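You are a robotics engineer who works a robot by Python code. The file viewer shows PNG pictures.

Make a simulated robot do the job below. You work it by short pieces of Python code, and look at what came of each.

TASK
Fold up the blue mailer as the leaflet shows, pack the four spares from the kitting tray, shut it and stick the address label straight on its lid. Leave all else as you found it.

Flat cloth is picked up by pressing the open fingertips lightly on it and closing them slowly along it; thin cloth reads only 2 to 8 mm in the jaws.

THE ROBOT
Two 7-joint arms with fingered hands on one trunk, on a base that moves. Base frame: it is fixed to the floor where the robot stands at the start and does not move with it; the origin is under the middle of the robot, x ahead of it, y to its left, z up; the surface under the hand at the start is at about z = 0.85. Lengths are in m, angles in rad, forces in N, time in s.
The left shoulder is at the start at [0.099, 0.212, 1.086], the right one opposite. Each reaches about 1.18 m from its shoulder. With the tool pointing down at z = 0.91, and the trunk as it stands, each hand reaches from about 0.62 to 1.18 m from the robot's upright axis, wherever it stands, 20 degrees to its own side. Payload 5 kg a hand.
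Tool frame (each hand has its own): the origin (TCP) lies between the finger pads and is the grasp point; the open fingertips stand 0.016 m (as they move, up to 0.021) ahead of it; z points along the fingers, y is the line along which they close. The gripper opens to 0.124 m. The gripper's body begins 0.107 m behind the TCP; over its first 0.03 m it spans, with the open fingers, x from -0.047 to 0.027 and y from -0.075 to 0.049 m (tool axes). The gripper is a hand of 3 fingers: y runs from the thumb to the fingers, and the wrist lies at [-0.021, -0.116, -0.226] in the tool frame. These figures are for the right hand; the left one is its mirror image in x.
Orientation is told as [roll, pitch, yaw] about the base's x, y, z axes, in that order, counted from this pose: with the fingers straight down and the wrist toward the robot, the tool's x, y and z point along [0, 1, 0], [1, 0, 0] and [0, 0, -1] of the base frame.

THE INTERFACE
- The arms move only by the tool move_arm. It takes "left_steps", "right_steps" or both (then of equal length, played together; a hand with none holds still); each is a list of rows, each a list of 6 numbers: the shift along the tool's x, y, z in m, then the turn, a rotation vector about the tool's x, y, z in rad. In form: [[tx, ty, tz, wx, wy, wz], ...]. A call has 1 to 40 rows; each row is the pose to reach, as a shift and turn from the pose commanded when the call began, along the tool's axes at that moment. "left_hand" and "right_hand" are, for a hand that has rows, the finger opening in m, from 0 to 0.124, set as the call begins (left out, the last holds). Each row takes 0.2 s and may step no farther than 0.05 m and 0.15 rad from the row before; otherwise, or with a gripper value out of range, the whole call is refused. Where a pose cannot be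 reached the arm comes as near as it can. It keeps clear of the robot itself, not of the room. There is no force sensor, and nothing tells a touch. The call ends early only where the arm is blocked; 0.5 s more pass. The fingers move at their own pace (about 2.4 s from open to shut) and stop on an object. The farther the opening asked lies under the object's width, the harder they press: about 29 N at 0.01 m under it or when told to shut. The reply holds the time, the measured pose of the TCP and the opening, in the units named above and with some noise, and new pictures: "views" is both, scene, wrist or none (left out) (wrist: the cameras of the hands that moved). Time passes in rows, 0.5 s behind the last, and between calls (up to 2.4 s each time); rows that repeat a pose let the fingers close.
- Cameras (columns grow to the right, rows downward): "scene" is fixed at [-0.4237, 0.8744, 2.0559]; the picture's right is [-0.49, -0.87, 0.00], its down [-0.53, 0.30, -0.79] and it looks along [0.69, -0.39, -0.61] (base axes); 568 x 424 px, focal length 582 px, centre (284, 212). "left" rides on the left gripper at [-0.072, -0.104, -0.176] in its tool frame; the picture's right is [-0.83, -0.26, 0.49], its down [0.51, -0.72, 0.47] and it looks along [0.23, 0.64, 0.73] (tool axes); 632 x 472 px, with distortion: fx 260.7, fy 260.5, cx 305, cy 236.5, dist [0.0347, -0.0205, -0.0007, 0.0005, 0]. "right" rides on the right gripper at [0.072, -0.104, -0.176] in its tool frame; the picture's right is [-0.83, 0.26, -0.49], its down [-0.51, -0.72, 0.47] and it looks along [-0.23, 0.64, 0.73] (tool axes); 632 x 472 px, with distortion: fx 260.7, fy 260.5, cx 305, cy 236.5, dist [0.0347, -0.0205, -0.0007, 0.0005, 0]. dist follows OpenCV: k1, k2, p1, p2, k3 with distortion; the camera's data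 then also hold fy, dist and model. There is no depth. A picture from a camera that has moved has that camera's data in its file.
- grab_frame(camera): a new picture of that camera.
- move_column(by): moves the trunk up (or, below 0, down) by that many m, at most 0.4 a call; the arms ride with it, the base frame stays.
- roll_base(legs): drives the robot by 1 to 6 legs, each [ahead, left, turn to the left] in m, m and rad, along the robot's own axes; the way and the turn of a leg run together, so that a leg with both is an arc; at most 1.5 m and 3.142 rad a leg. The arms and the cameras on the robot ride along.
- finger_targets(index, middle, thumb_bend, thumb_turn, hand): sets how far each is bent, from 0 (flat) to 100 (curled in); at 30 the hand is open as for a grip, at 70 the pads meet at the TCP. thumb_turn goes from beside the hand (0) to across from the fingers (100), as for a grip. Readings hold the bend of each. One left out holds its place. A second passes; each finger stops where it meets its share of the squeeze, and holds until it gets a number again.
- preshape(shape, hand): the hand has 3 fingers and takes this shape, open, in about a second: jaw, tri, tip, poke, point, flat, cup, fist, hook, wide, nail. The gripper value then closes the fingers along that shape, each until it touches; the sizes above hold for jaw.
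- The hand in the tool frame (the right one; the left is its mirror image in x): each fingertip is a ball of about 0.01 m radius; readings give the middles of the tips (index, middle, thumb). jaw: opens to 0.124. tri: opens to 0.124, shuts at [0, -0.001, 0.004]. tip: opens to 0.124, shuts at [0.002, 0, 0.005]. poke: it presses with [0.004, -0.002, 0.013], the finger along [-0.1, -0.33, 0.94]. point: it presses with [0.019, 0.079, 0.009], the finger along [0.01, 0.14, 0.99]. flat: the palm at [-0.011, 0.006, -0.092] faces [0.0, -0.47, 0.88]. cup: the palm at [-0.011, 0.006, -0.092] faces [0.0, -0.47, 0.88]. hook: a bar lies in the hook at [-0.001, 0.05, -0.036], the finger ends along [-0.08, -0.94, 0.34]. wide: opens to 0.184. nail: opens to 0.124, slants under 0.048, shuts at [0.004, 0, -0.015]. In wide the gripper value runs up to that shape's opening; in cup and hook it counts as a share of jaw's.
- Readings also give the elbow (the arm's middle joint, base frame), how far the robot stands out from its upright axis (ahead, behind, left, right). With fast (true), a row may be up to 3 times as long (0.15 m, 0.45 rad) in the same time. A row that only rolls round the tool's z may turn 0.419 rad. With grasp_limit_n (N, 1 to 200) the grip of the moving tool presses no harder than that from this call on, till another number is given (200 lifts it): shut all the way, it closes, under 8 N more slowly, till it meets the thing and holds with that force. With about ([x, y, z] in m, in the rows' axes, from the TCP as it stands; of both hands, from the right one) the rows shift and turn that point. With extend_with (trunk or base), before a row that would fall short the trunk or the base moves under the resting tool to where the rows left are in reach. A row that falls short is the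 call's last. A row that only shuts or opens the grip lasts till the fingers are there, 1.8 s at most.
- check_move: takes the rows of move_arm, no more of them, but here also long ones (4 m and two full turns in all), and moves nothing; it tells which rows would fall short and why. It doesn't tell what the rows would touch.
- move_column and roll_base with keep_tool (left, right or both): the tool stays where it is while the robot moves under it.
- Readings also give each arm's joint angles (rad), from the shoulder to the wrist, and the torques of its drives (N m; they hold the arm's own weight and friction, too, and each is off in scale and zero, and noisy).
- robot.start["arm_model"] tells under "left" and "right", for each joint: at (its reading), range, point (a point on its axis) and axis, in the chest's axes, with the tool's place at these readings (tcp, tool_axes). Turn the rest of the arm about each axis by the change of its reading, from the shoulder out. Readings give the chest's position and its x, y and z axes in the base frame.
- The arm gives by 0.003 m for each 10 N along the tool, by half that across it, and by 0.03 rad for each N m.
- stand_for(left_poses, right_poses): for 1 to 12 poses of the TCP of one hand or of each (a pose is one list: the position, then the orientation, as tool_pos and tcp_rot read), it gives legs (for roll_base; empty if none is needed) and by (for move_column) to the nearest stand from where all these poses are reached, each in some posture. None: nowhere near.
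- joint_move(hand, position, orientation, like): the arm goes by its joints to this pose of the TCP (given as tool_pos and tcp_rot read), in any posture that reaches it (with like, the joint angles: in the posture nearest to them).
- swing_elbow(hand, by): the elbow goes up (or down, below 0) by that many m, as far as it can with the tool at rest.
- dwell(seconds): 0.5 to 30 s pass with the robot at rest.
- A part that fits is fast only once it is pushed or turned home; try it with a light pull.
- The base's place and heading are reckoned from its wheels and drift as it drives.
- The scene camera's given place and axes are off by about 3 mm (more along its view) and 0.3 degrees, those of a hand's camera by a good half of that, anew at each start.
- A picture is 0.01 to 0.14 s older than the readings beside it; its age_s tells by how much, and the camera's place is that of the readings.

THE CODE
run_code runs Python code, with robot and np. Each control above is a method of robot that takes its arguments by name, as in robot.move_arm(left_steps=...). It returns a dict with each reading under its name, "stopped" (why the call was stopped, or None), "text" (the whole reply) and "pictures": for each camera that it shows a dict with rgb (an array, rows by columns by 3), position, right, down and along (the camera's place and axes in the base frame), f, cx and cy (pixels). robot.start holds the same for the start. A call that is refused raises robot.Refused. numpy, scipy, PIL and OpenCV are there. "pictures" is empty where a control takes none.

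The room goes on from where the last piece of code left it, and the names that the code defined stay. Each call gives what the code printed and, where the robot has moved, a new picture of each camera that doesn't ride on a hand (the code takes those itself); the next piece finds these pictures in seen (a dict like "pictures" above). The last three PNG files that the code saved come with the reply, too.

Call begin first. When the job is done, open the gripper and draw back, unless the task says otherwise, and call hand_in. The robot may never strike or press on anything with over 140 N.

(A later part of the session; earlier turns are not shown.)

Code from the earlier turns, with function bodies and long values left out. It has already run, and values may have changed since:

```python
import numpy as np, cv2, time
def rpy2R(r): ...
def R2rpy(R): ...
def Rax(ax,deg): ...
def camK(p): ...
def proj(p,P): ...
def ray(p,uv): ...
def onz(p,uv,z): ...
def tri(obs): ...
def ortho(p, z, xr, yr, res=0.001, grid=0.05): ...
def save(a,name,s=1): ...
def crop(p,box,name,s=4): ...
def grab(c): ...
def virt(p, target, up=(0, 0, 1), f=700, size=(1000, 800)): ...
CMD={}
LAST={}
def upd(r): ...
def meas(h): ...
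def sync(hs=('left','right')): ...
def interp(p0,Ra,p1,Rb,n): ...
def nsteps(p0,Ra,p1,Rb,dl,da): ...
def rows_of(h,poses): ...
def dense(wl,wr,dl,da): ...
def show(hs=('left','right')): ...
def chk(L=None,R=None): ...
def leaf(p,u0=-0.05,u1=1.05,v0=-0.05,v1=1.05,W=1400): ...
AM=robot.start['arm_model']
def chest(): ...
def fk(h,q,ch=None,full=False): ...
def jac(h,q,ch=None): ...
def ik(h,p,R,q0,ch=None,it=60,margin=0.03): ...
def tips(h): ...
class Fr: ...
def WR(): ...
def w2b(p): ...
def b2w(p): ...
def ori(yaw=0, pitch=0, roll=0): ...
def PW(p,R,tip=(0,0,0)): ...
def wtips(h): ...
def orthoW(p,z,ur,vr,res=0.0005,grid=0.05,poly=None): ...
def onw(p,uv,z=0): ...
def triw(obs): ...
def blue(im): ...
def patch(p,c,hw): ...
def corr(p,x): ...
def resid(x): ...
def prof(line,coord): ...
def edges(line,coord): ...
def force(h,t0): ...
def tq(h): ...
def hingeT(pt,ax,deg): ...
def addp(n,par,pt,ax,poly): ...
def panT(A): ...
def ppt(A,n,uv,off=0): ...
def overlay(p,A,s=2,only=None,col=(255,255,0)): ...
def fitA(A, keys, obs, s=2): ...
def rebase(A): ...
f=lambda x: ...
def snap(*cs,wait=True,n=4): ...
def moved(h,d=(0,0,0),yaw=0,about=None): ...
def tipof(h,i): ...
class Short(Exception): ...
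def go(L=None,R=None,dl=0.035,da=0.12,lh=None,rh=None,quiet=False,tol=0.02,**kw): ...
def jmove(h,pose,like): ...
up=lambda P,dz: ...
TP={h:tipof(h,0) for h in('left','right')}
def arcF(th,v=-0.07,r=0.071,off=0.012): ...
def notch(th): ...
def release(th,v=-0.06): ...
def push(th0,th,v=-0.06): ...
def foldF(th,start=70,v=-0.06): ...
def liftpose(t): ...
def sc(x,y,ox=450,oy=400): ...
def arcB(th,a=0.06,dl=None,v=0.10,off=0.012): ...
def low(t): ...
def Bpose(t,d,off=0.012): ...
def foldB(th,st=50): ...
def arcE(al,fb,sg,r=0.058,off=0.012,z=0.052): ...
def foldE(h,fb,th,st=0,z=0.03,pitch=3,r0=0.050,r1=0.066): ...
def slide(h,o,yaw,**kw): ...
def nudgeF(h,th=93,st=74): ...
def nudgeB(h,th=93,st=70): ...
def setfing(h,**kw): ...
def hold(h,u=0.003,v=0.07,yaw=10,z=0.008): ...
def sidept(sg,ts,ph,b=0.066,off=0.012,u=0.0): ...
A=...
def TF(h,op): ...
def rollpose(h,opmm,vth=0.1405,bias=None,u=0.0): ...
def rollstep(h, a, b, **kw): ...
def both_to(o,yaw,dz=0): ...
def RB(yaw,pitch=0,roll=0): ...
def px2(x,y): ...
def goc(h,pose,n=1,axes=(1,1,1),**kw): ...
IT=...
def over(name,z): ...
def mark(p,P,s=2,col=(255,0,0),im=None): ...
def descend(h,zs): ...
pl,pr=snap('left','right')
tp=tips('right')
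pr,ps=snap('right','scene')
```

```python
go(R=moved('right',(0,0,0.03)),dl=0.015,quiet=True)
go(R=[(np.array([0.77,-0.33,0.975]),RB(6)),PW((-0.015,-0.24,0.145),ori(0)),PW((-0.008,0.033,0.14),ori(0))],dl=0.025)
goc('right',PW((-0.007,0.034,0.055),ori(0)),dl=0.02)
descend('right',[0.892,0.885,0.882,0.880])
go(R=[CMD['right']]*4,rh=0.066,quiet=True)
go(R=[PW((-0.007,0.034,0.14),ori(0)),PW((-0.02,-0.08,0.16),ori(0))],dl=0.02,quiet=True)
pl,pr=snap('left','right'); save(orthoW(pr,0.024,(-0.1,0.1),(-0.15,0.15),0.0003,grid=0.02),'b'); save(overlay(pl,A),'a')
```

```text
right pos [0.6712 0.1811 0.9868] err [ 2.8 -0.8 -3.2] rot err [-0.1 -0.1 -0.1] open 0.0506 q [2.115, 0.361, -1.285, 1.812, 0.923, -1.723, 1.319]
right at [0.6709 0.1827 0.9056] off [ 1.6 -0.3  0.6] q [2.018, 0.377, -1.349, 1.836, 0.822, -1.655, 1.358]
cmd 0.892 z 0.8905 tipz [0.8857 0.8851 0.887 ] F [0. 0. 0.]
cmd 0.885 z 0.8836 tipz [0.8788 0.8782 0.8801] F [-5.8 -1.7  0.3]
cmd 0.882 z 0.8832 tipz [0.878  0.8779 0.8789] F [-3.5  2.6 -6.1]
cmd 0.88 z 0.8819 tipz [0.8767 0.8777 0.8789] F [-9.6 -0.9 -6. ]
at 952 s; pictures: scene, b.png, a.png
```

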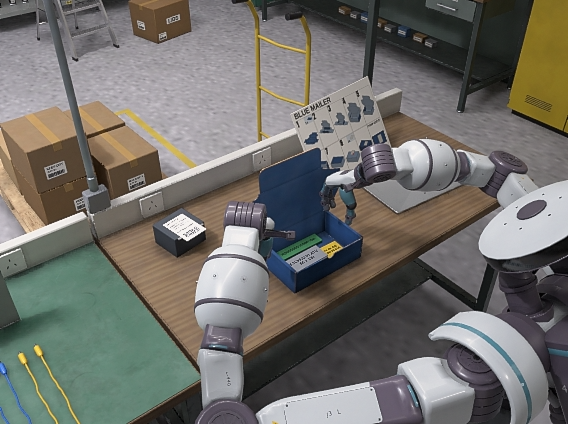

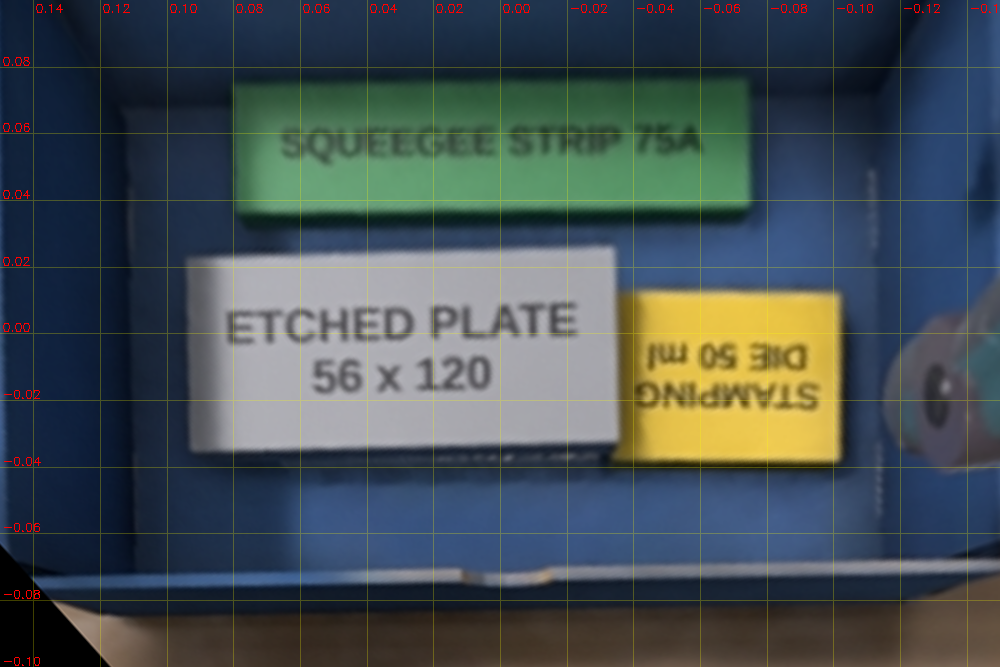

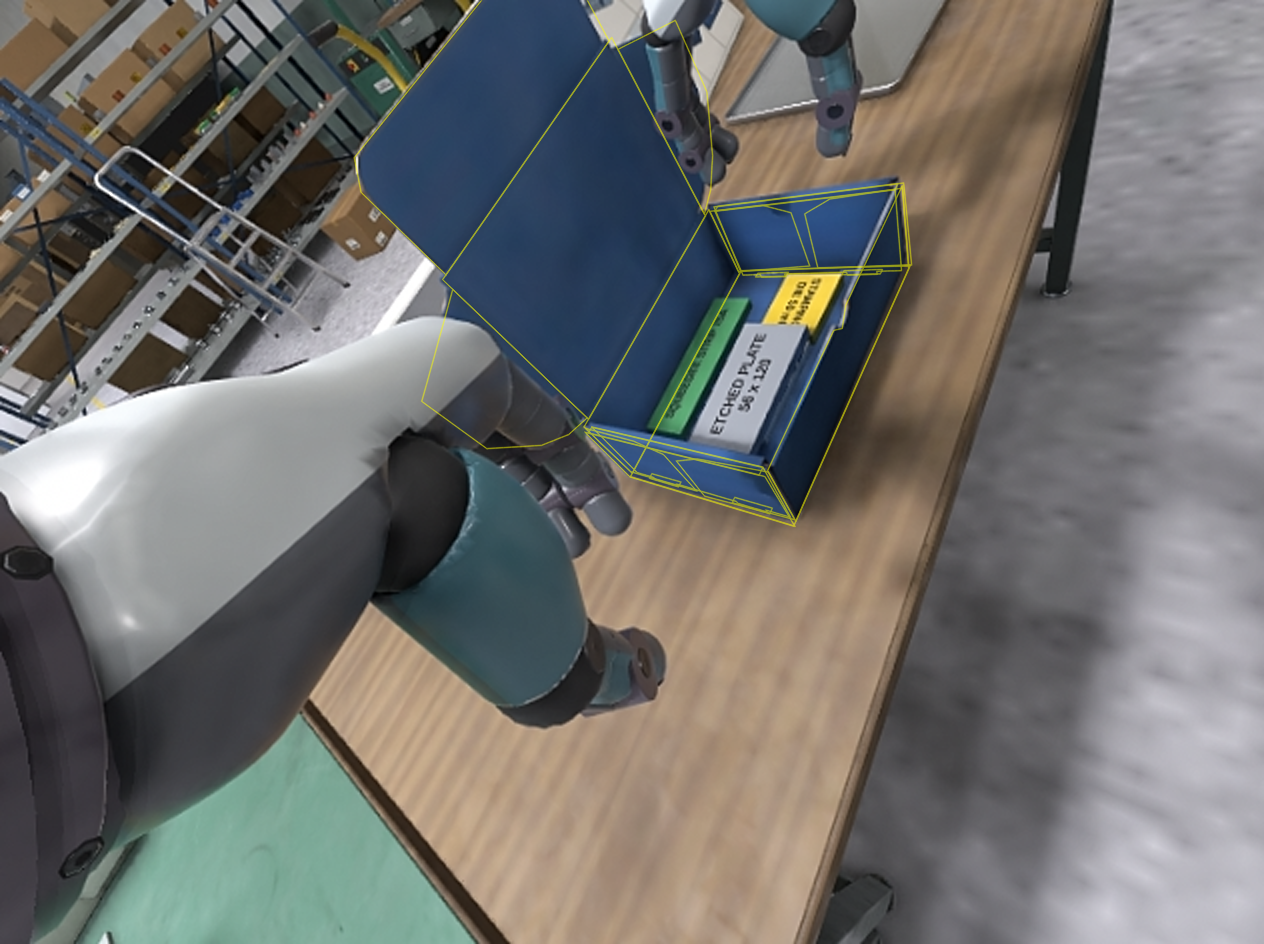

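```python
print(LAST['trunk travel left (down, up)'],LAST['chest position'],AM['left']['range'])
def lidpt(a,v=0,off=0,AA=None): return ppt(AA or A,'lid',(0.162+a,v),off)
print(lidpt(0),lidpt(0.1595),lidpt(0.233))
Rt=ori(0,-5)
chk(L=[PW((-0.02,0.15,0.34),ori(-20,0)),PW(lidpt(0.27,0.0),Rt),PW(lidpt(0.156,0.0),Rt)])
def wingpt(sg,w,r=0.058,off=0.012,a=0.10):
    B=dict(A); n='wL' if sg>0 else 'wR'; B[n]=w
    return ppt(B,n,(0.162+a,sg*(0.116+r)),-off)
for w in (0,45,90,118): print(w,wingpt(-1,w))
```

```text
[-0.302, 0.261] [0.0042, 0.0074, 1.1232] [[-1.15192, 2.96706], [-0.40143, 2.56563], [-2.56563, 2.56563], [0.03491, 2.51327], [-2.86234, 2.86234], [-2.00713, 2.00713], [-3.00197, 3.00197]]
[0.0852 0.     0.0819] [0.0991 0.     0.2408] [0.1055 0.     0.314 ]
every row is in reach
left fingertips at the last pose, as now bent (base frame): [[0.81, 0.155, 1.078], [0.809, 0.178, 1.078], [0.745, 0.156, 1.086]]
0 [ 0.1059 -0.174   0.1805]
45 [ 0.0616 -0.1655  0.1843]
90 [ 0.0362 -0.128   0.1866]
118 [ 0.0373 -0.0994  0.1865]
at 952 s; pictures: scene
```

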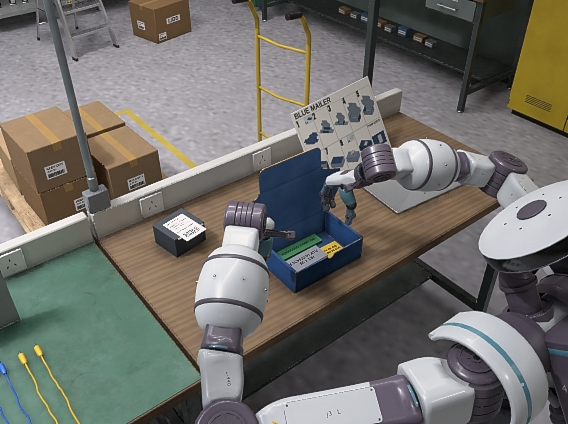

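```python
def qs(h,poses,dz=0):
    c,C=chest(); q=np.array(LAST[h+'_joint angles'])
    cur=CMD[h]; cur=(cur[0]+[0,0,dz],cur[1])
    for P_ in poses:
        for p,R in interp(*cur,*P_,8): q,e=ik(h,p,R,q,(c+[0,0,dz],C))
        cur=P_; print(h,np.round(q,2),round(e,4))
for dz in (0,0.1):
    print(dz)
    qs('left',[PW((-0.02,0.15,0.34),ori(-20,0)),PW(lidpt(0.27,0.0),Rt),PW(lidpt(0.156,0.0),Rt)],dz)
    Rw=ori(85,20)
    qs('right',[PW((-0.02,-0.26,0.2),ori(50,10),TP['right']),PW((0.13,-0.23,0.18),Rw,TP['right'])]+[PW(wingpt(-1,w),Rw,TP['right']) for w in (0,118)],dz)
```

```text
0
left [ 2.35  0.89 -1.13  1.78  1.47 -1.56  0.53] 0.0
left [ 2.45  0.43 -1.28  1.32  1.28 -1.66  0.82] 0.0
left [ 2.32  0.51 -1.32  1.51  1.21 -1.57  0.93] 0.0
right [ 1.85  1.31 -0.98  2.01  1.76 -1.04 -0.19] 0.0001
right [ 1.93  0.71 -0.96  0.99  2.1  -1.5  -1.21] 0.0001
right [ 1.89  0.73 -0.96  1.17  2.09 -1.39 -1.1 ] 0.0001
right [ 1.84  0.8  -0.97  1.49  2.06 -1.24 -0.9 ] 0.0
0.1
left [ 2.22  0.96 -1.17  1.9   1.38 -1.43  0.57] 0.0
left [ 2.32  0.49 -1.29  1.46  1.2  -1.59  0.9 ] 0.0
left [ 2.19  0.55 -1.35  1.59  1.11 -1.49  0.99] 0.0002
right [ 1.75  1.34 -1.1   2.03  1.69 -0.86 -0.25] 0.0001
right [ 1.84  0.72 -1.03  0.97  2.15 -1.41 -1.33] 0.0001
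right [ 1.81  0.75 -1.04  1.16  2.13 -1.3  -1.22] 0.0001
right [ 1.76  0.82 -1.06  1.48  2.08 -1.13 -1.03] 0.0
at 952 s; pictures: none, as the robot has not moved
```

```python
go(R=PW((-0.05,-0.30,0.2),ori(45,0)),quiet=True)
upd(robot.preshape(shape='jaw',hand='right')); upd(robot.preshape(shape='poke',hand='right')); setfing('right',index=3)
print(LAST['right_fingertips'],TP['right'])
Rw=ori(85,20)
go(R=PW((0.0,-0.25,0.19),ori(70,20),TP['right']))
go(L=[PW((-0.04,0.18,0.32),ori(-25,0)),PW((0.02,0.06,0.355),ori(-5,-5)),PW(lidpt(0.272,0.0),Rt)],lh=0.05)
goc('left',PW(lidpt(0.25,0.0),Rt))
pl,pr,ps=snap('left','right','scene')
save(overlay(pl,A),'a');save(overlay(pr,A),'b')
```

```text
right [56.0, 93.0, 100.0, 100.0] [[0.0078, 0.022, 0.0095], [-0.0126, -0.0044, -0.056], [0.0087, -0.0023, -0.0483]]
[[0.0078, 0.022, 0.0095], [-0.0126, -0.0044, -0.056], [0.0087, -0.0023, -0.0483]] [ 0.0157  0.1168 -0.0269]
right pos [ 0.6991 -0.2024  0.974 ] err [ 0.2 -2.5 -0.8] rot err [ 0.4 -0.1 -0.1] open 0.0621 q [1.684, 1.157, -0.857, 1.719, 2.098, -1.1, -0.812]
left pos [0.7887 0.1613 1.2012] err [ 0.4 -0.7 -1.7] rot err [0.2 0.2 0. ] open 0.0498 q [2.443, 0.431, -1.279, 1.326, 1.278, -1.658, 0.827]
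left at [0.7862 0.1607 1.1821] off [-0.2 -1.   1.2] q [2.416, 0.45, -1.278, 1.368, 1.258, -1.644, 0.848]
at 967 s; pictures: scene, a.png, b.png
```

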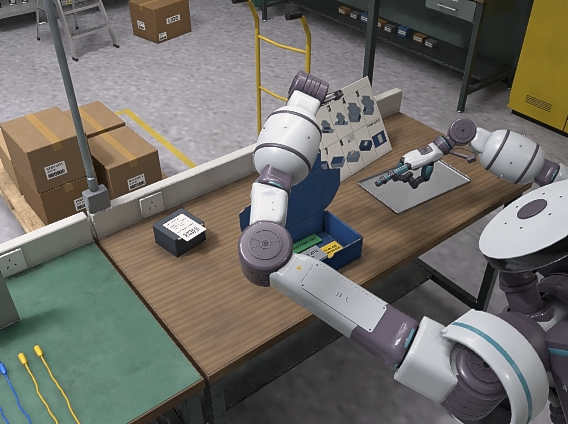

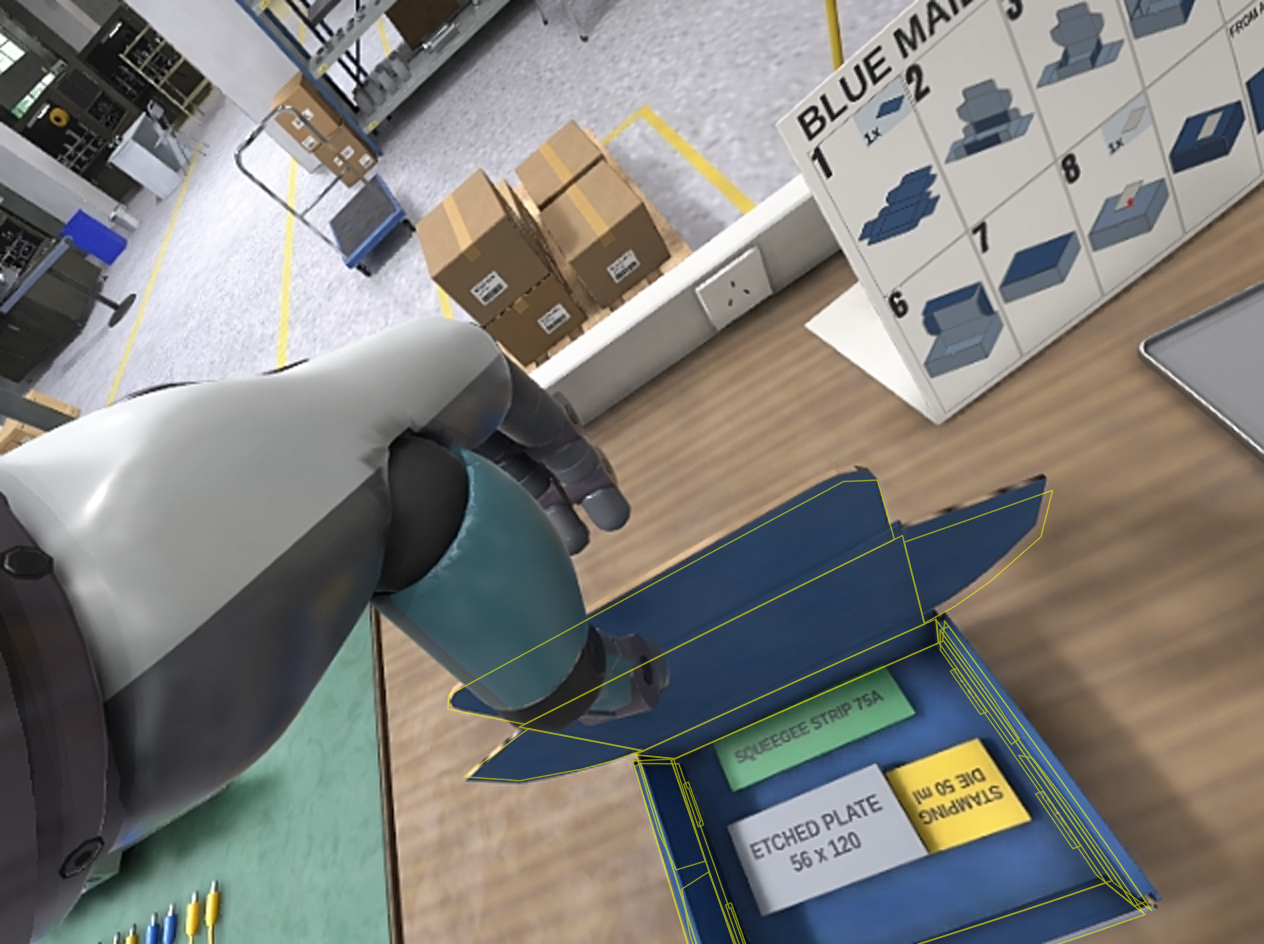

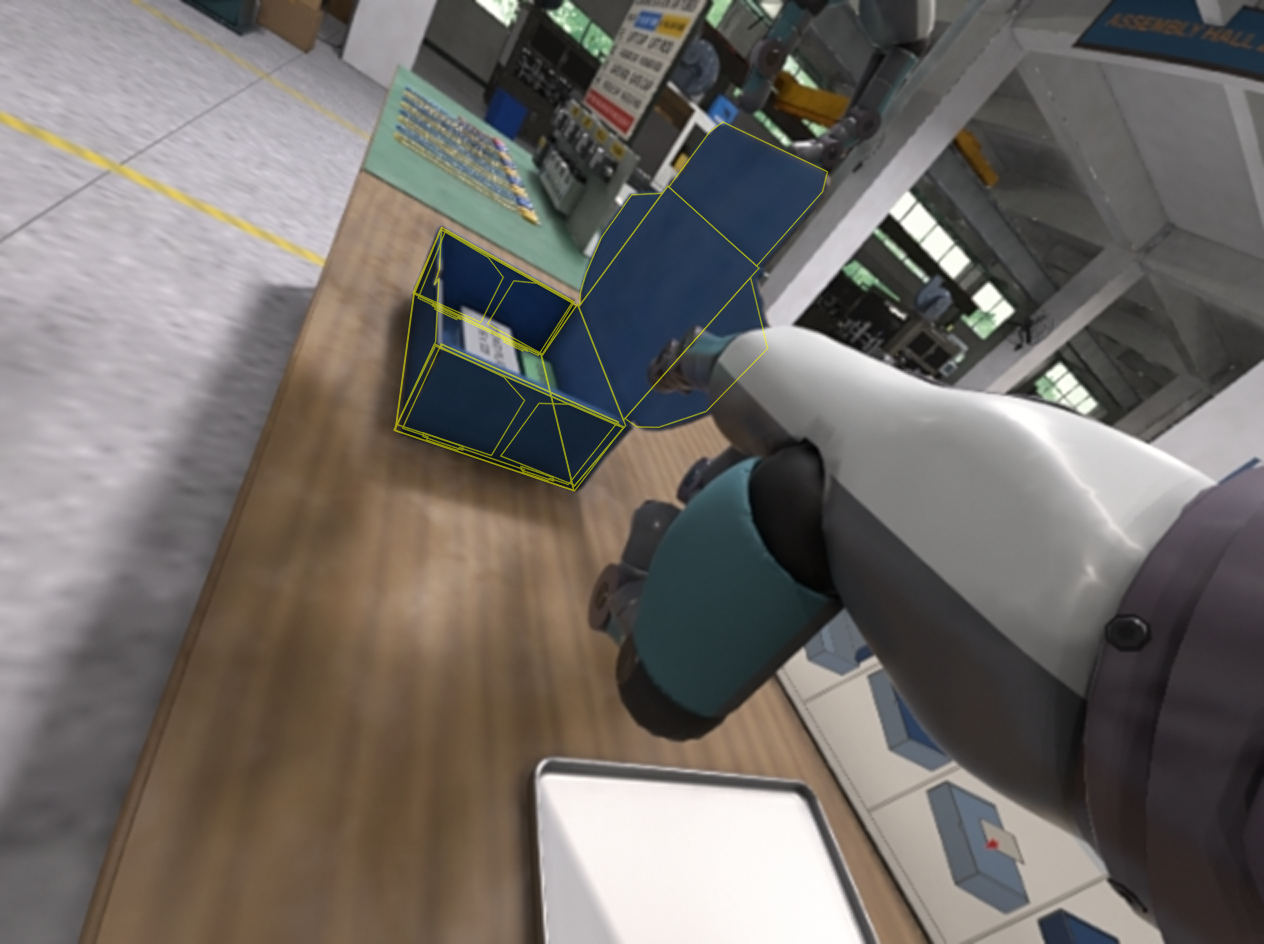

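```python
print(LAST['right_bend'],LAST['right_fingertips'])
ob=[(pl,'wR',(0.289,-0.188),(1044,477)),(pl,'wL',(0.289,0.188),(466,777)),(pl,'wR',(0.313,-0.116),(901,523)),(pl,'lid',(0.162,-0.116),(921,614)),(pl,'lid',(0.162,0.116),(650,753)),(pl,'sR',(-0.082,-0.208),(1157,895)),
(pr,'wL',(0.289,0.188),(631,194)),(pr,'sR',(-0.082,-0.128),(396,430)),(pr,'sR',(0.082,-0.128),(574,488)),(pr,'sL',(-0.082,0.208),(443,227))]
A2=fitA(A,['du','dv','yaw','lid'],ob)
save(overlay(pl,A2),'a');save(overlay(pr,A2),'b')
```

```text
[6.0, 93.0, 100.0, 100.0] [[0.0145, 0.111, -0.0217], [-0.0126, -0.0044, -0.056], [0.0094, -0.0034, -0.0489]]
{'du': 0.001, 'dv': -0.0043, 'yaw': 1.2697, 'lid': -3.288} res px [-0.3 -0.8  0.1 -0.7 -1.1  2.7  1.5  1.6 -2.  -0.8  0.2  1.1  0.2  0.4  1.1  3.1  2.   2.6 -1.8  0.5]
at 967 s; pictures: a.png, b.png
```

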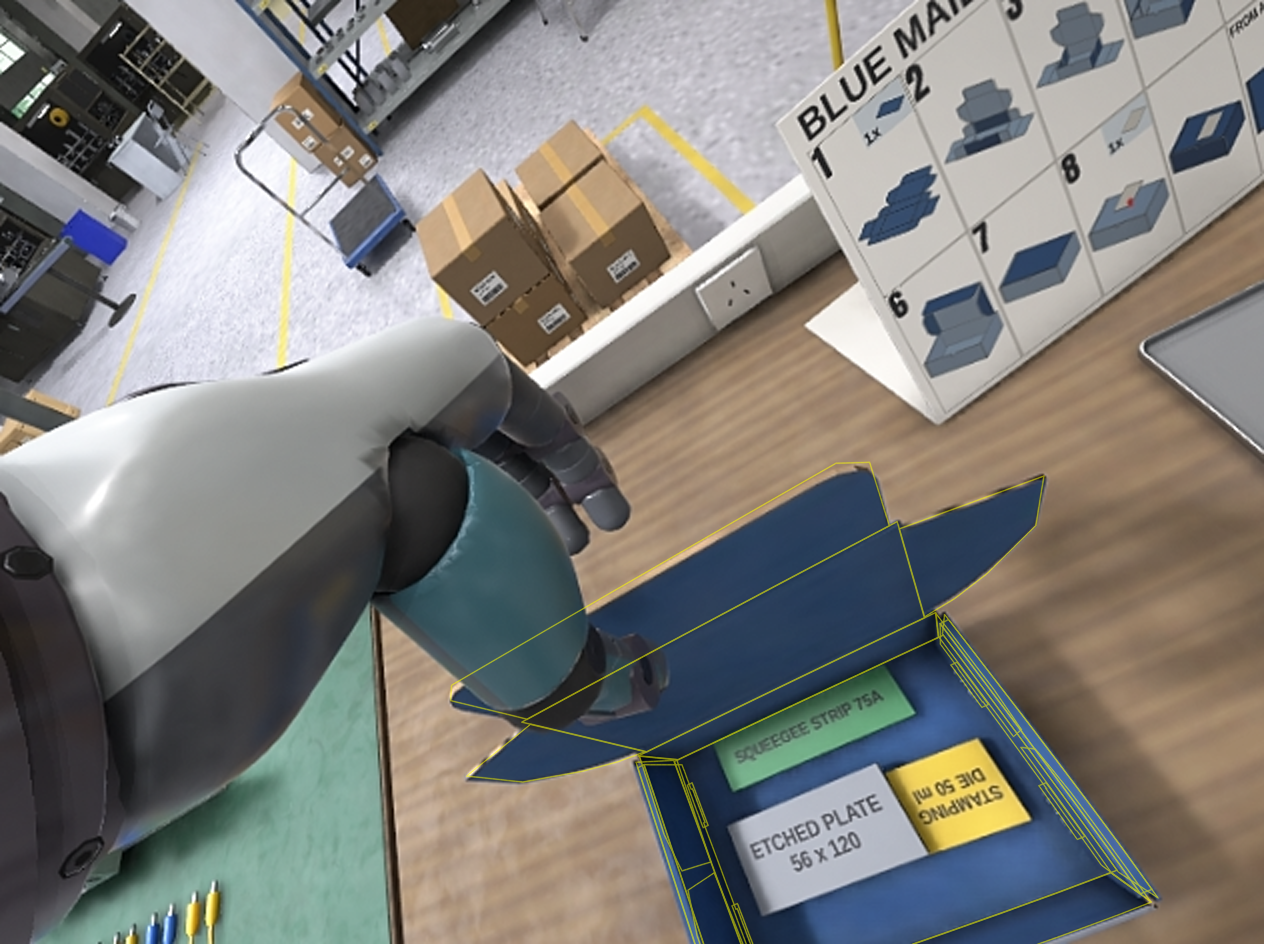

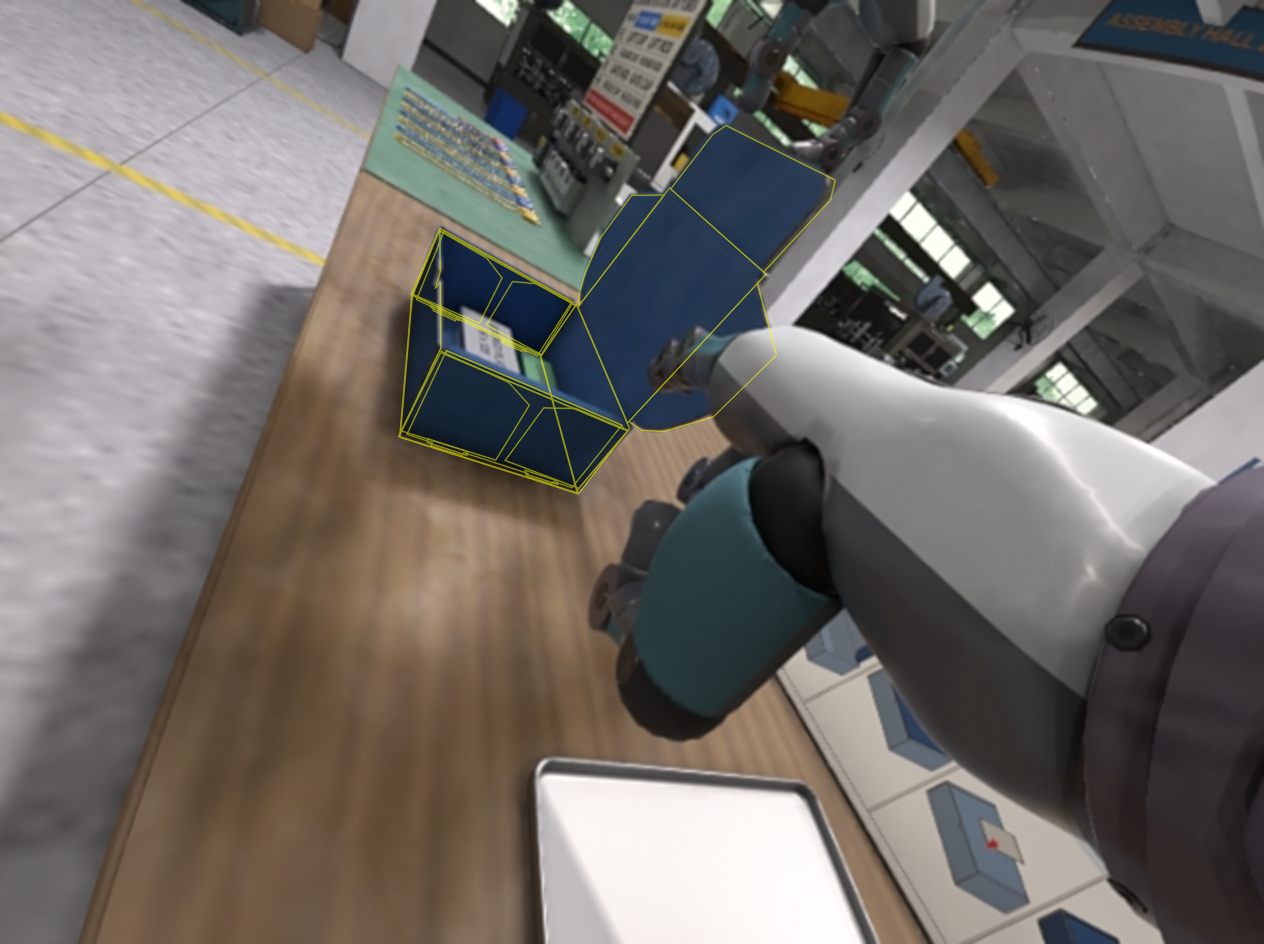

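```python
A.update(du=0.0005,dv=-0.002,yaw=0.7,lid=-2.7); rebase(A)
TP['right']=np.array(LAST['right_fingertips'][0])
def toppinch(h,v=0.0):
    k='L' if h=='left' else 'R'; g='lh' if h=='left' else 'rh'
    Rt=ori(0,-5.5)
    goc(h,PW(lidpt(0.155,v),Rt),dl=0.015)
    go(**{k:[CMD[h]]*6,g:0.0},grasp_limit_n=25,quiet=True)
    t0=tq(h)
    go(**{k:(CMD[h][0]+Rt[:,2]*0.007,Rt)},dl=0.004)
    print('F',force(h,t0),LAST[h+'_opening'],wtips(h))
toppinch('left')
pl,pr,ps=snap('left','right','scene')
save(overlay(pl,A),'a');save(overlay(pr,A),'b')
```

```text
W [0.6807 0.1481 0.85  ] 7.0
left at [0.7802 0.16   1.0857] off [-0.4 -0.3 -0.4] q [2.309, 0.51, -1.326, 1.504, 1.206, -1.567, 0.941]
left pos [0.7798 0.161  1.0836] err [-0.1  0.8  4.4] rot err [-0.1 -0.8 -0.3] open 0.0002 q [2.306, 0.511, -1.325, 1.51, 1.199, -1.566, 0.944]
F [ -0.18    -1.3108 -15.1847] 0.0002 [[ 0.107  -0.0084  0.2289]
 [ 0.1069  0.0167  0.2274]
 [ 0.0883  0.0007  0.2319]]
at 975 s; pictures: scene, a.png, b.png
```

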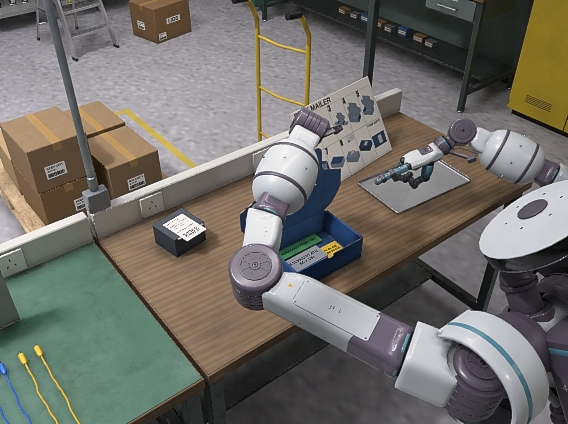

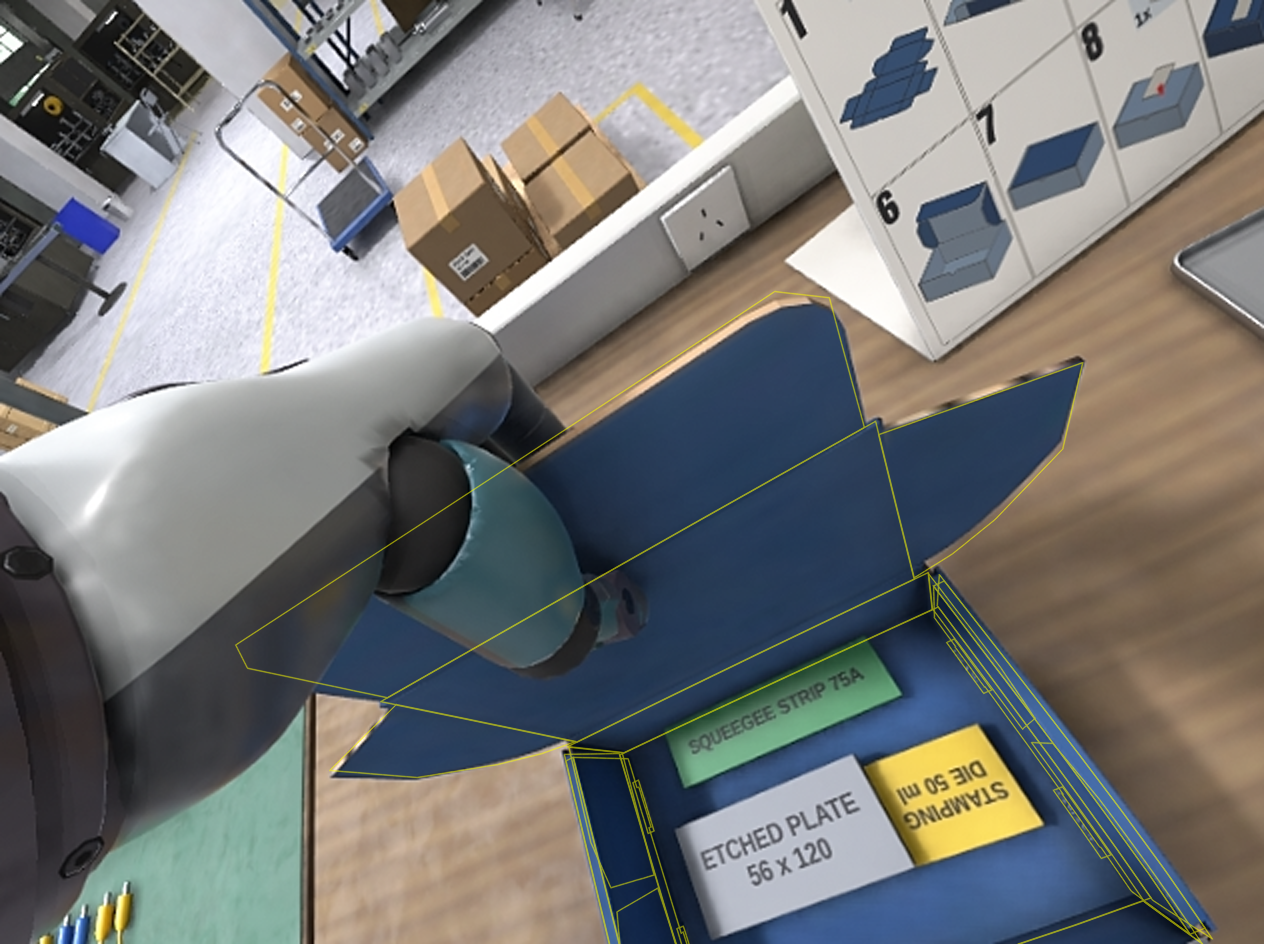

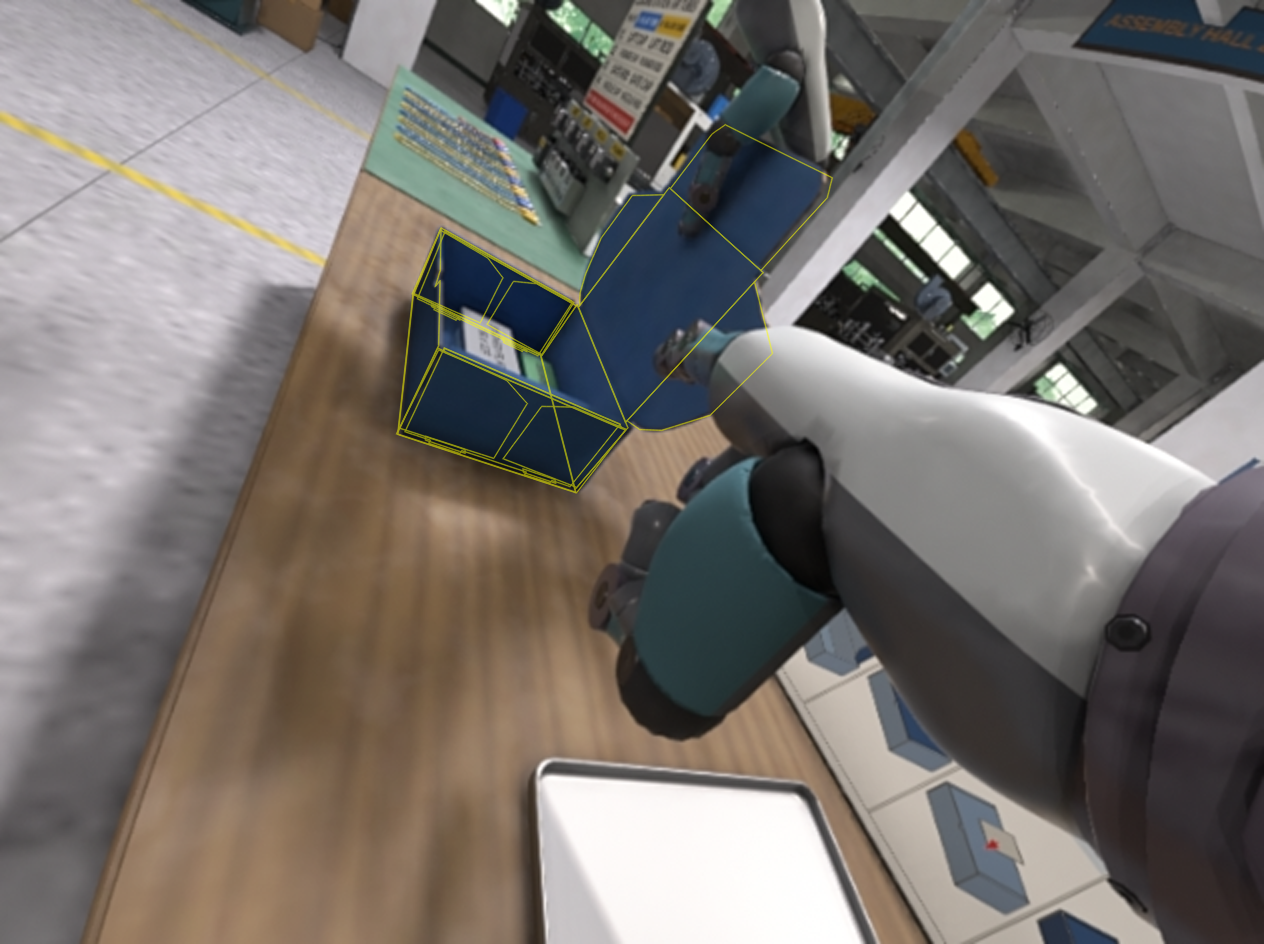

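```python
print(LAST['right_fingertips']); TP['right']=np.array(LAST['right_fingertips'][0])
def wpose(h,w,off=0.011,r=0.058):
    sg=-1 if h=='right' else 1
    return PW(wingpt(sg,w,r=r,off=off),ori(-85*sg,20),TP[h])
go(R=[PW((0.06,-0.245,0.185),Rw,TP['right']),PW((0.135,-0.235,0.182),Rw,TP['right']),wpose('right',0,0.03)],dl=0.025)
print(wtips('right'))
go(R=[wpose('right',w) for w in range(0,101,10)],dl=0.012)
print(wtips('right')[0],wingpt(-1,100,off=0.011))
pl,pr=snap('left','right')
A['wR']=100
save(overlay(pl,A),'a');save(overlay(pr,A),'b')
```

```text
[[0.0157, 0.1148, -0.0258], [-0.0126, -0.0044, -0.056], [0.0094, -0.0034, -0.0489]]
right pos [ 0.8483 -0.1101  0.9635] err [ 3.1 -2.3 -1.4] rot err [-0.2 -0.2 -0.2] open 0.1056 q [1.911, 0.665, -0.932, 1.042, 2.054, -1.452, -1.148]
[[ 0.1281 -0.1764  0.1766]
 [ 0.1451 -0.3008  0.1647]
 [ 0.1235 -0.2955  0.1583]]
right pos [ 0.7513 -0.0621  0.9715] err [ 1.  -0.3 -2.2] rot err [ 0.  -0.2 -0.2] open 0.1026 q [1.819, 0.798, -0.922, 1.463, 2.051, -1.286, -0.923]
[ 0.0362 -0.1187  0.1815] [ 0.0364 -0.1168  0.1873]
at 982 s; pictures: scene, a.png, b.png
```

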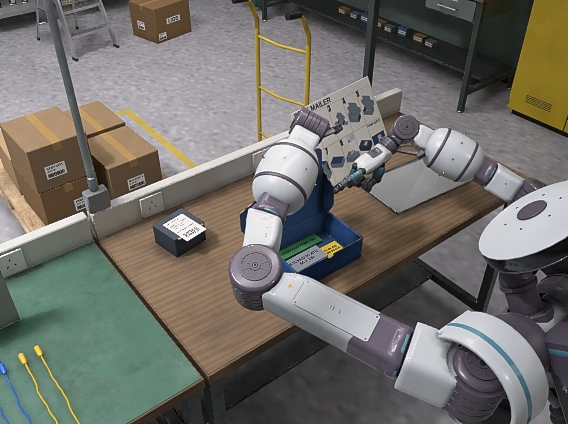

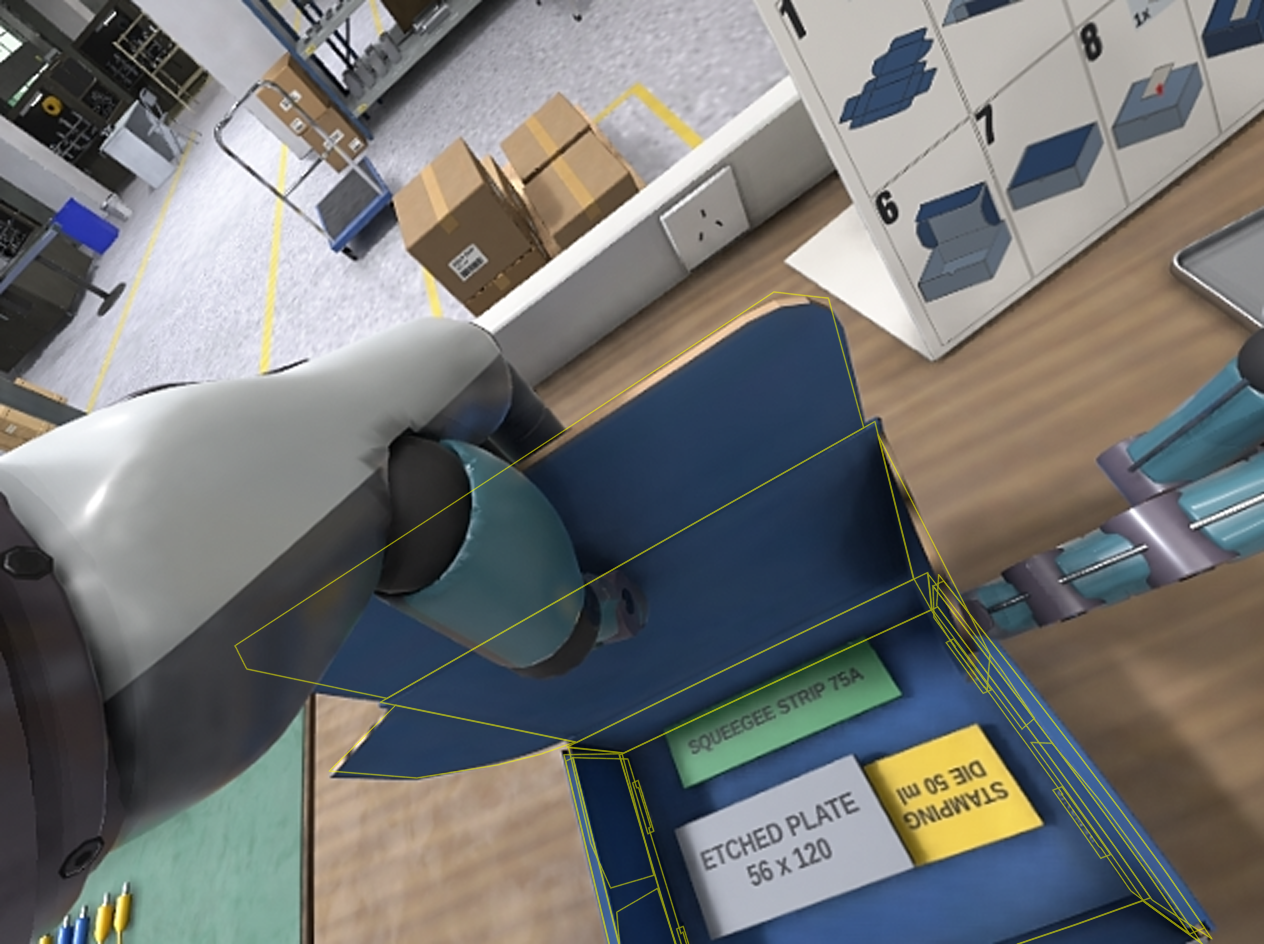

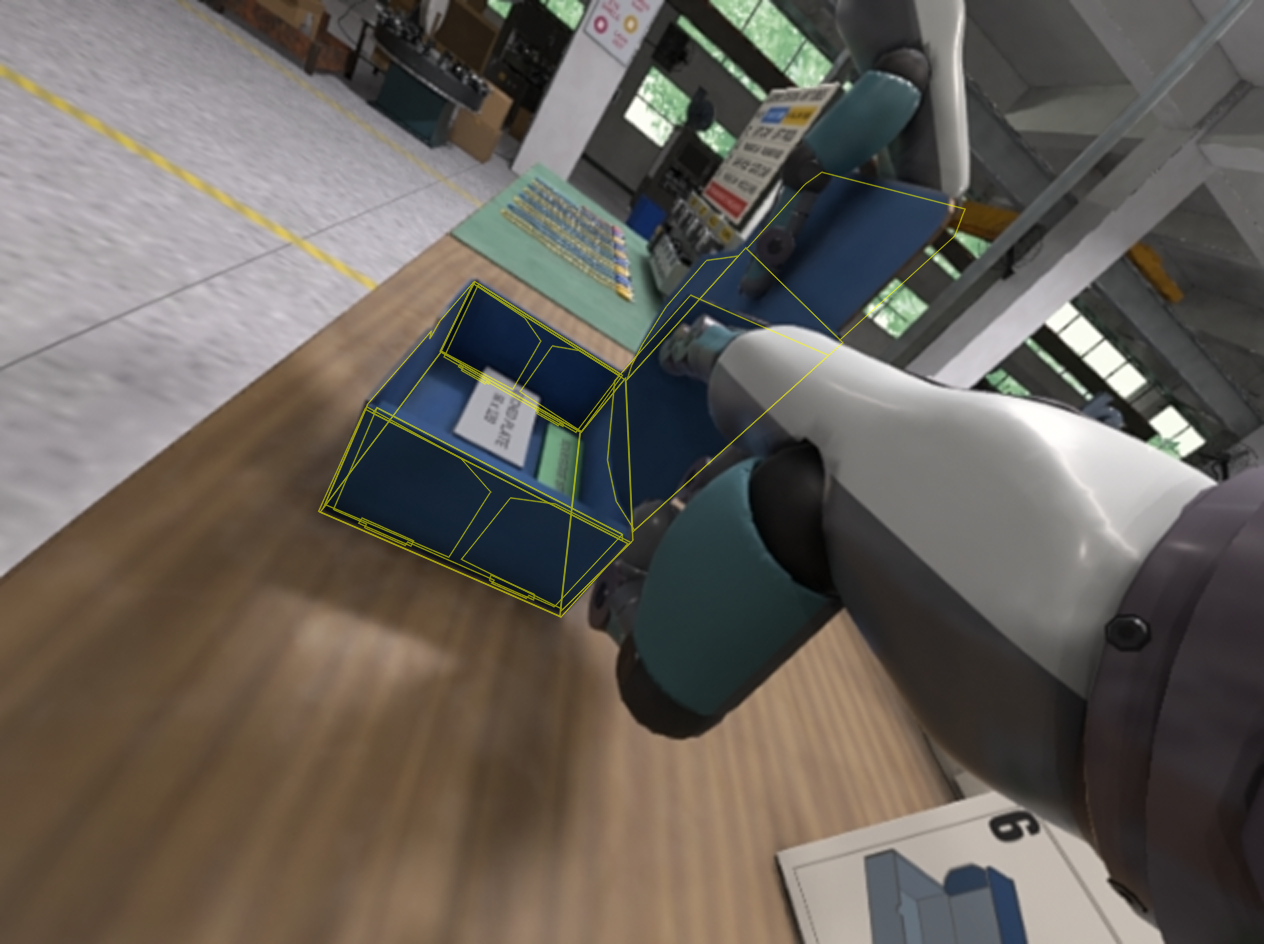

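```python
go(R=[wpose('right',w) for w in (107,114,120)],dl=0.012,quiet=True)
pl=snap('left'); A['wR']=117; save(overlay(pl,A)[250:800,700:1264],'a',2)
go(R=[wpose('right',w) for w in (110,100,90,80,70)]+[wpose('right',70,0.04)],dl=0.012,quiet=True)
pl=snap('left'); A['wR']=86; save(overlay(pl,A)[250:800,700:1264],'b',2)
```

```text
at 986 s; pictures: scene, a.png, b.png
```

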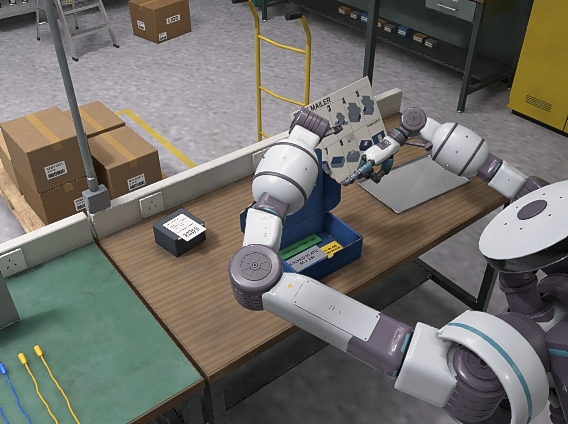

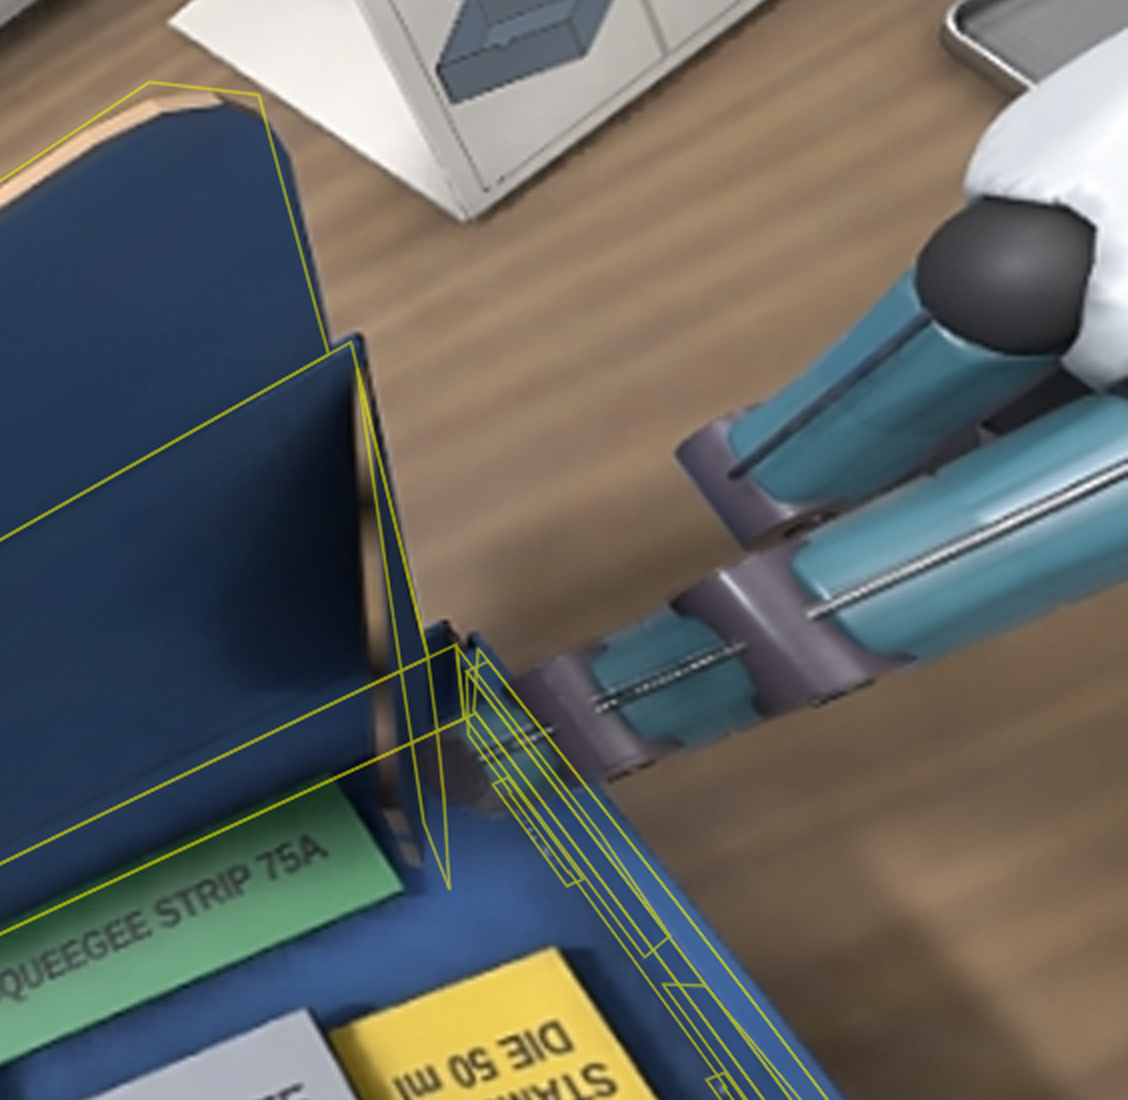

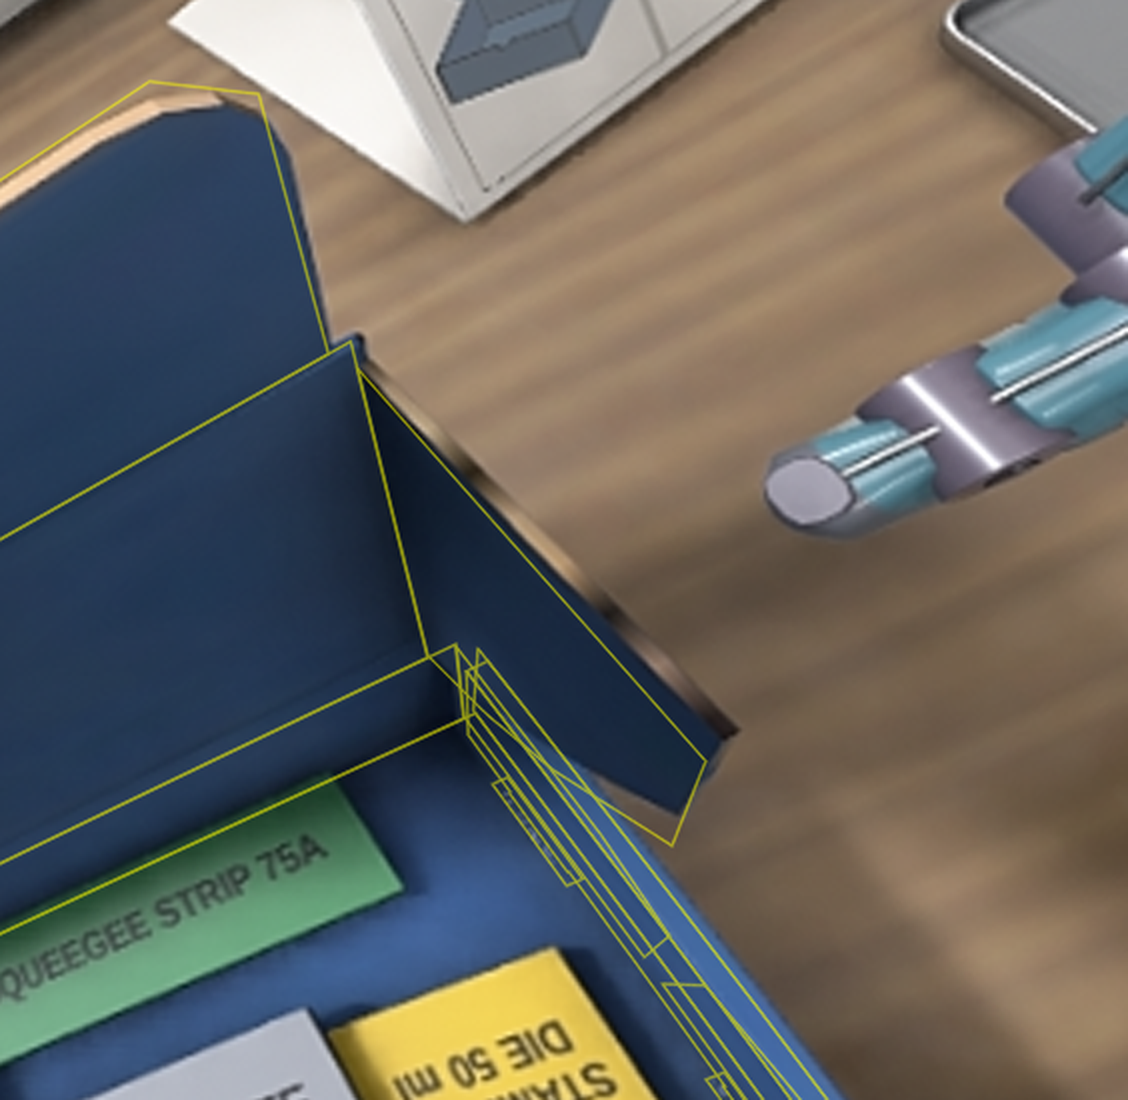

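```python
fitA(A,['wR'],[(pl,'wR',(0.289,-0.188),(700+731/2,250+733/2))])
go(R=[wpose('right',w) for w in (75,85,95,105,115,121,126)],dl=0.012,quiet=True)
go(R=[wpose('right',w) for w in (120,110,100,90,80,70)]+[wpose('right',70,0.04)],dl=0.012,quiet=True)
pl=snap('left'); A['wR']=87; save(overlay(pl,A)[250:800,700:1264],'b',2)
```

```text
{'wR': 82.0364} res px [1.4 2.2]
at 991 s; pictures: scene, b.png
```

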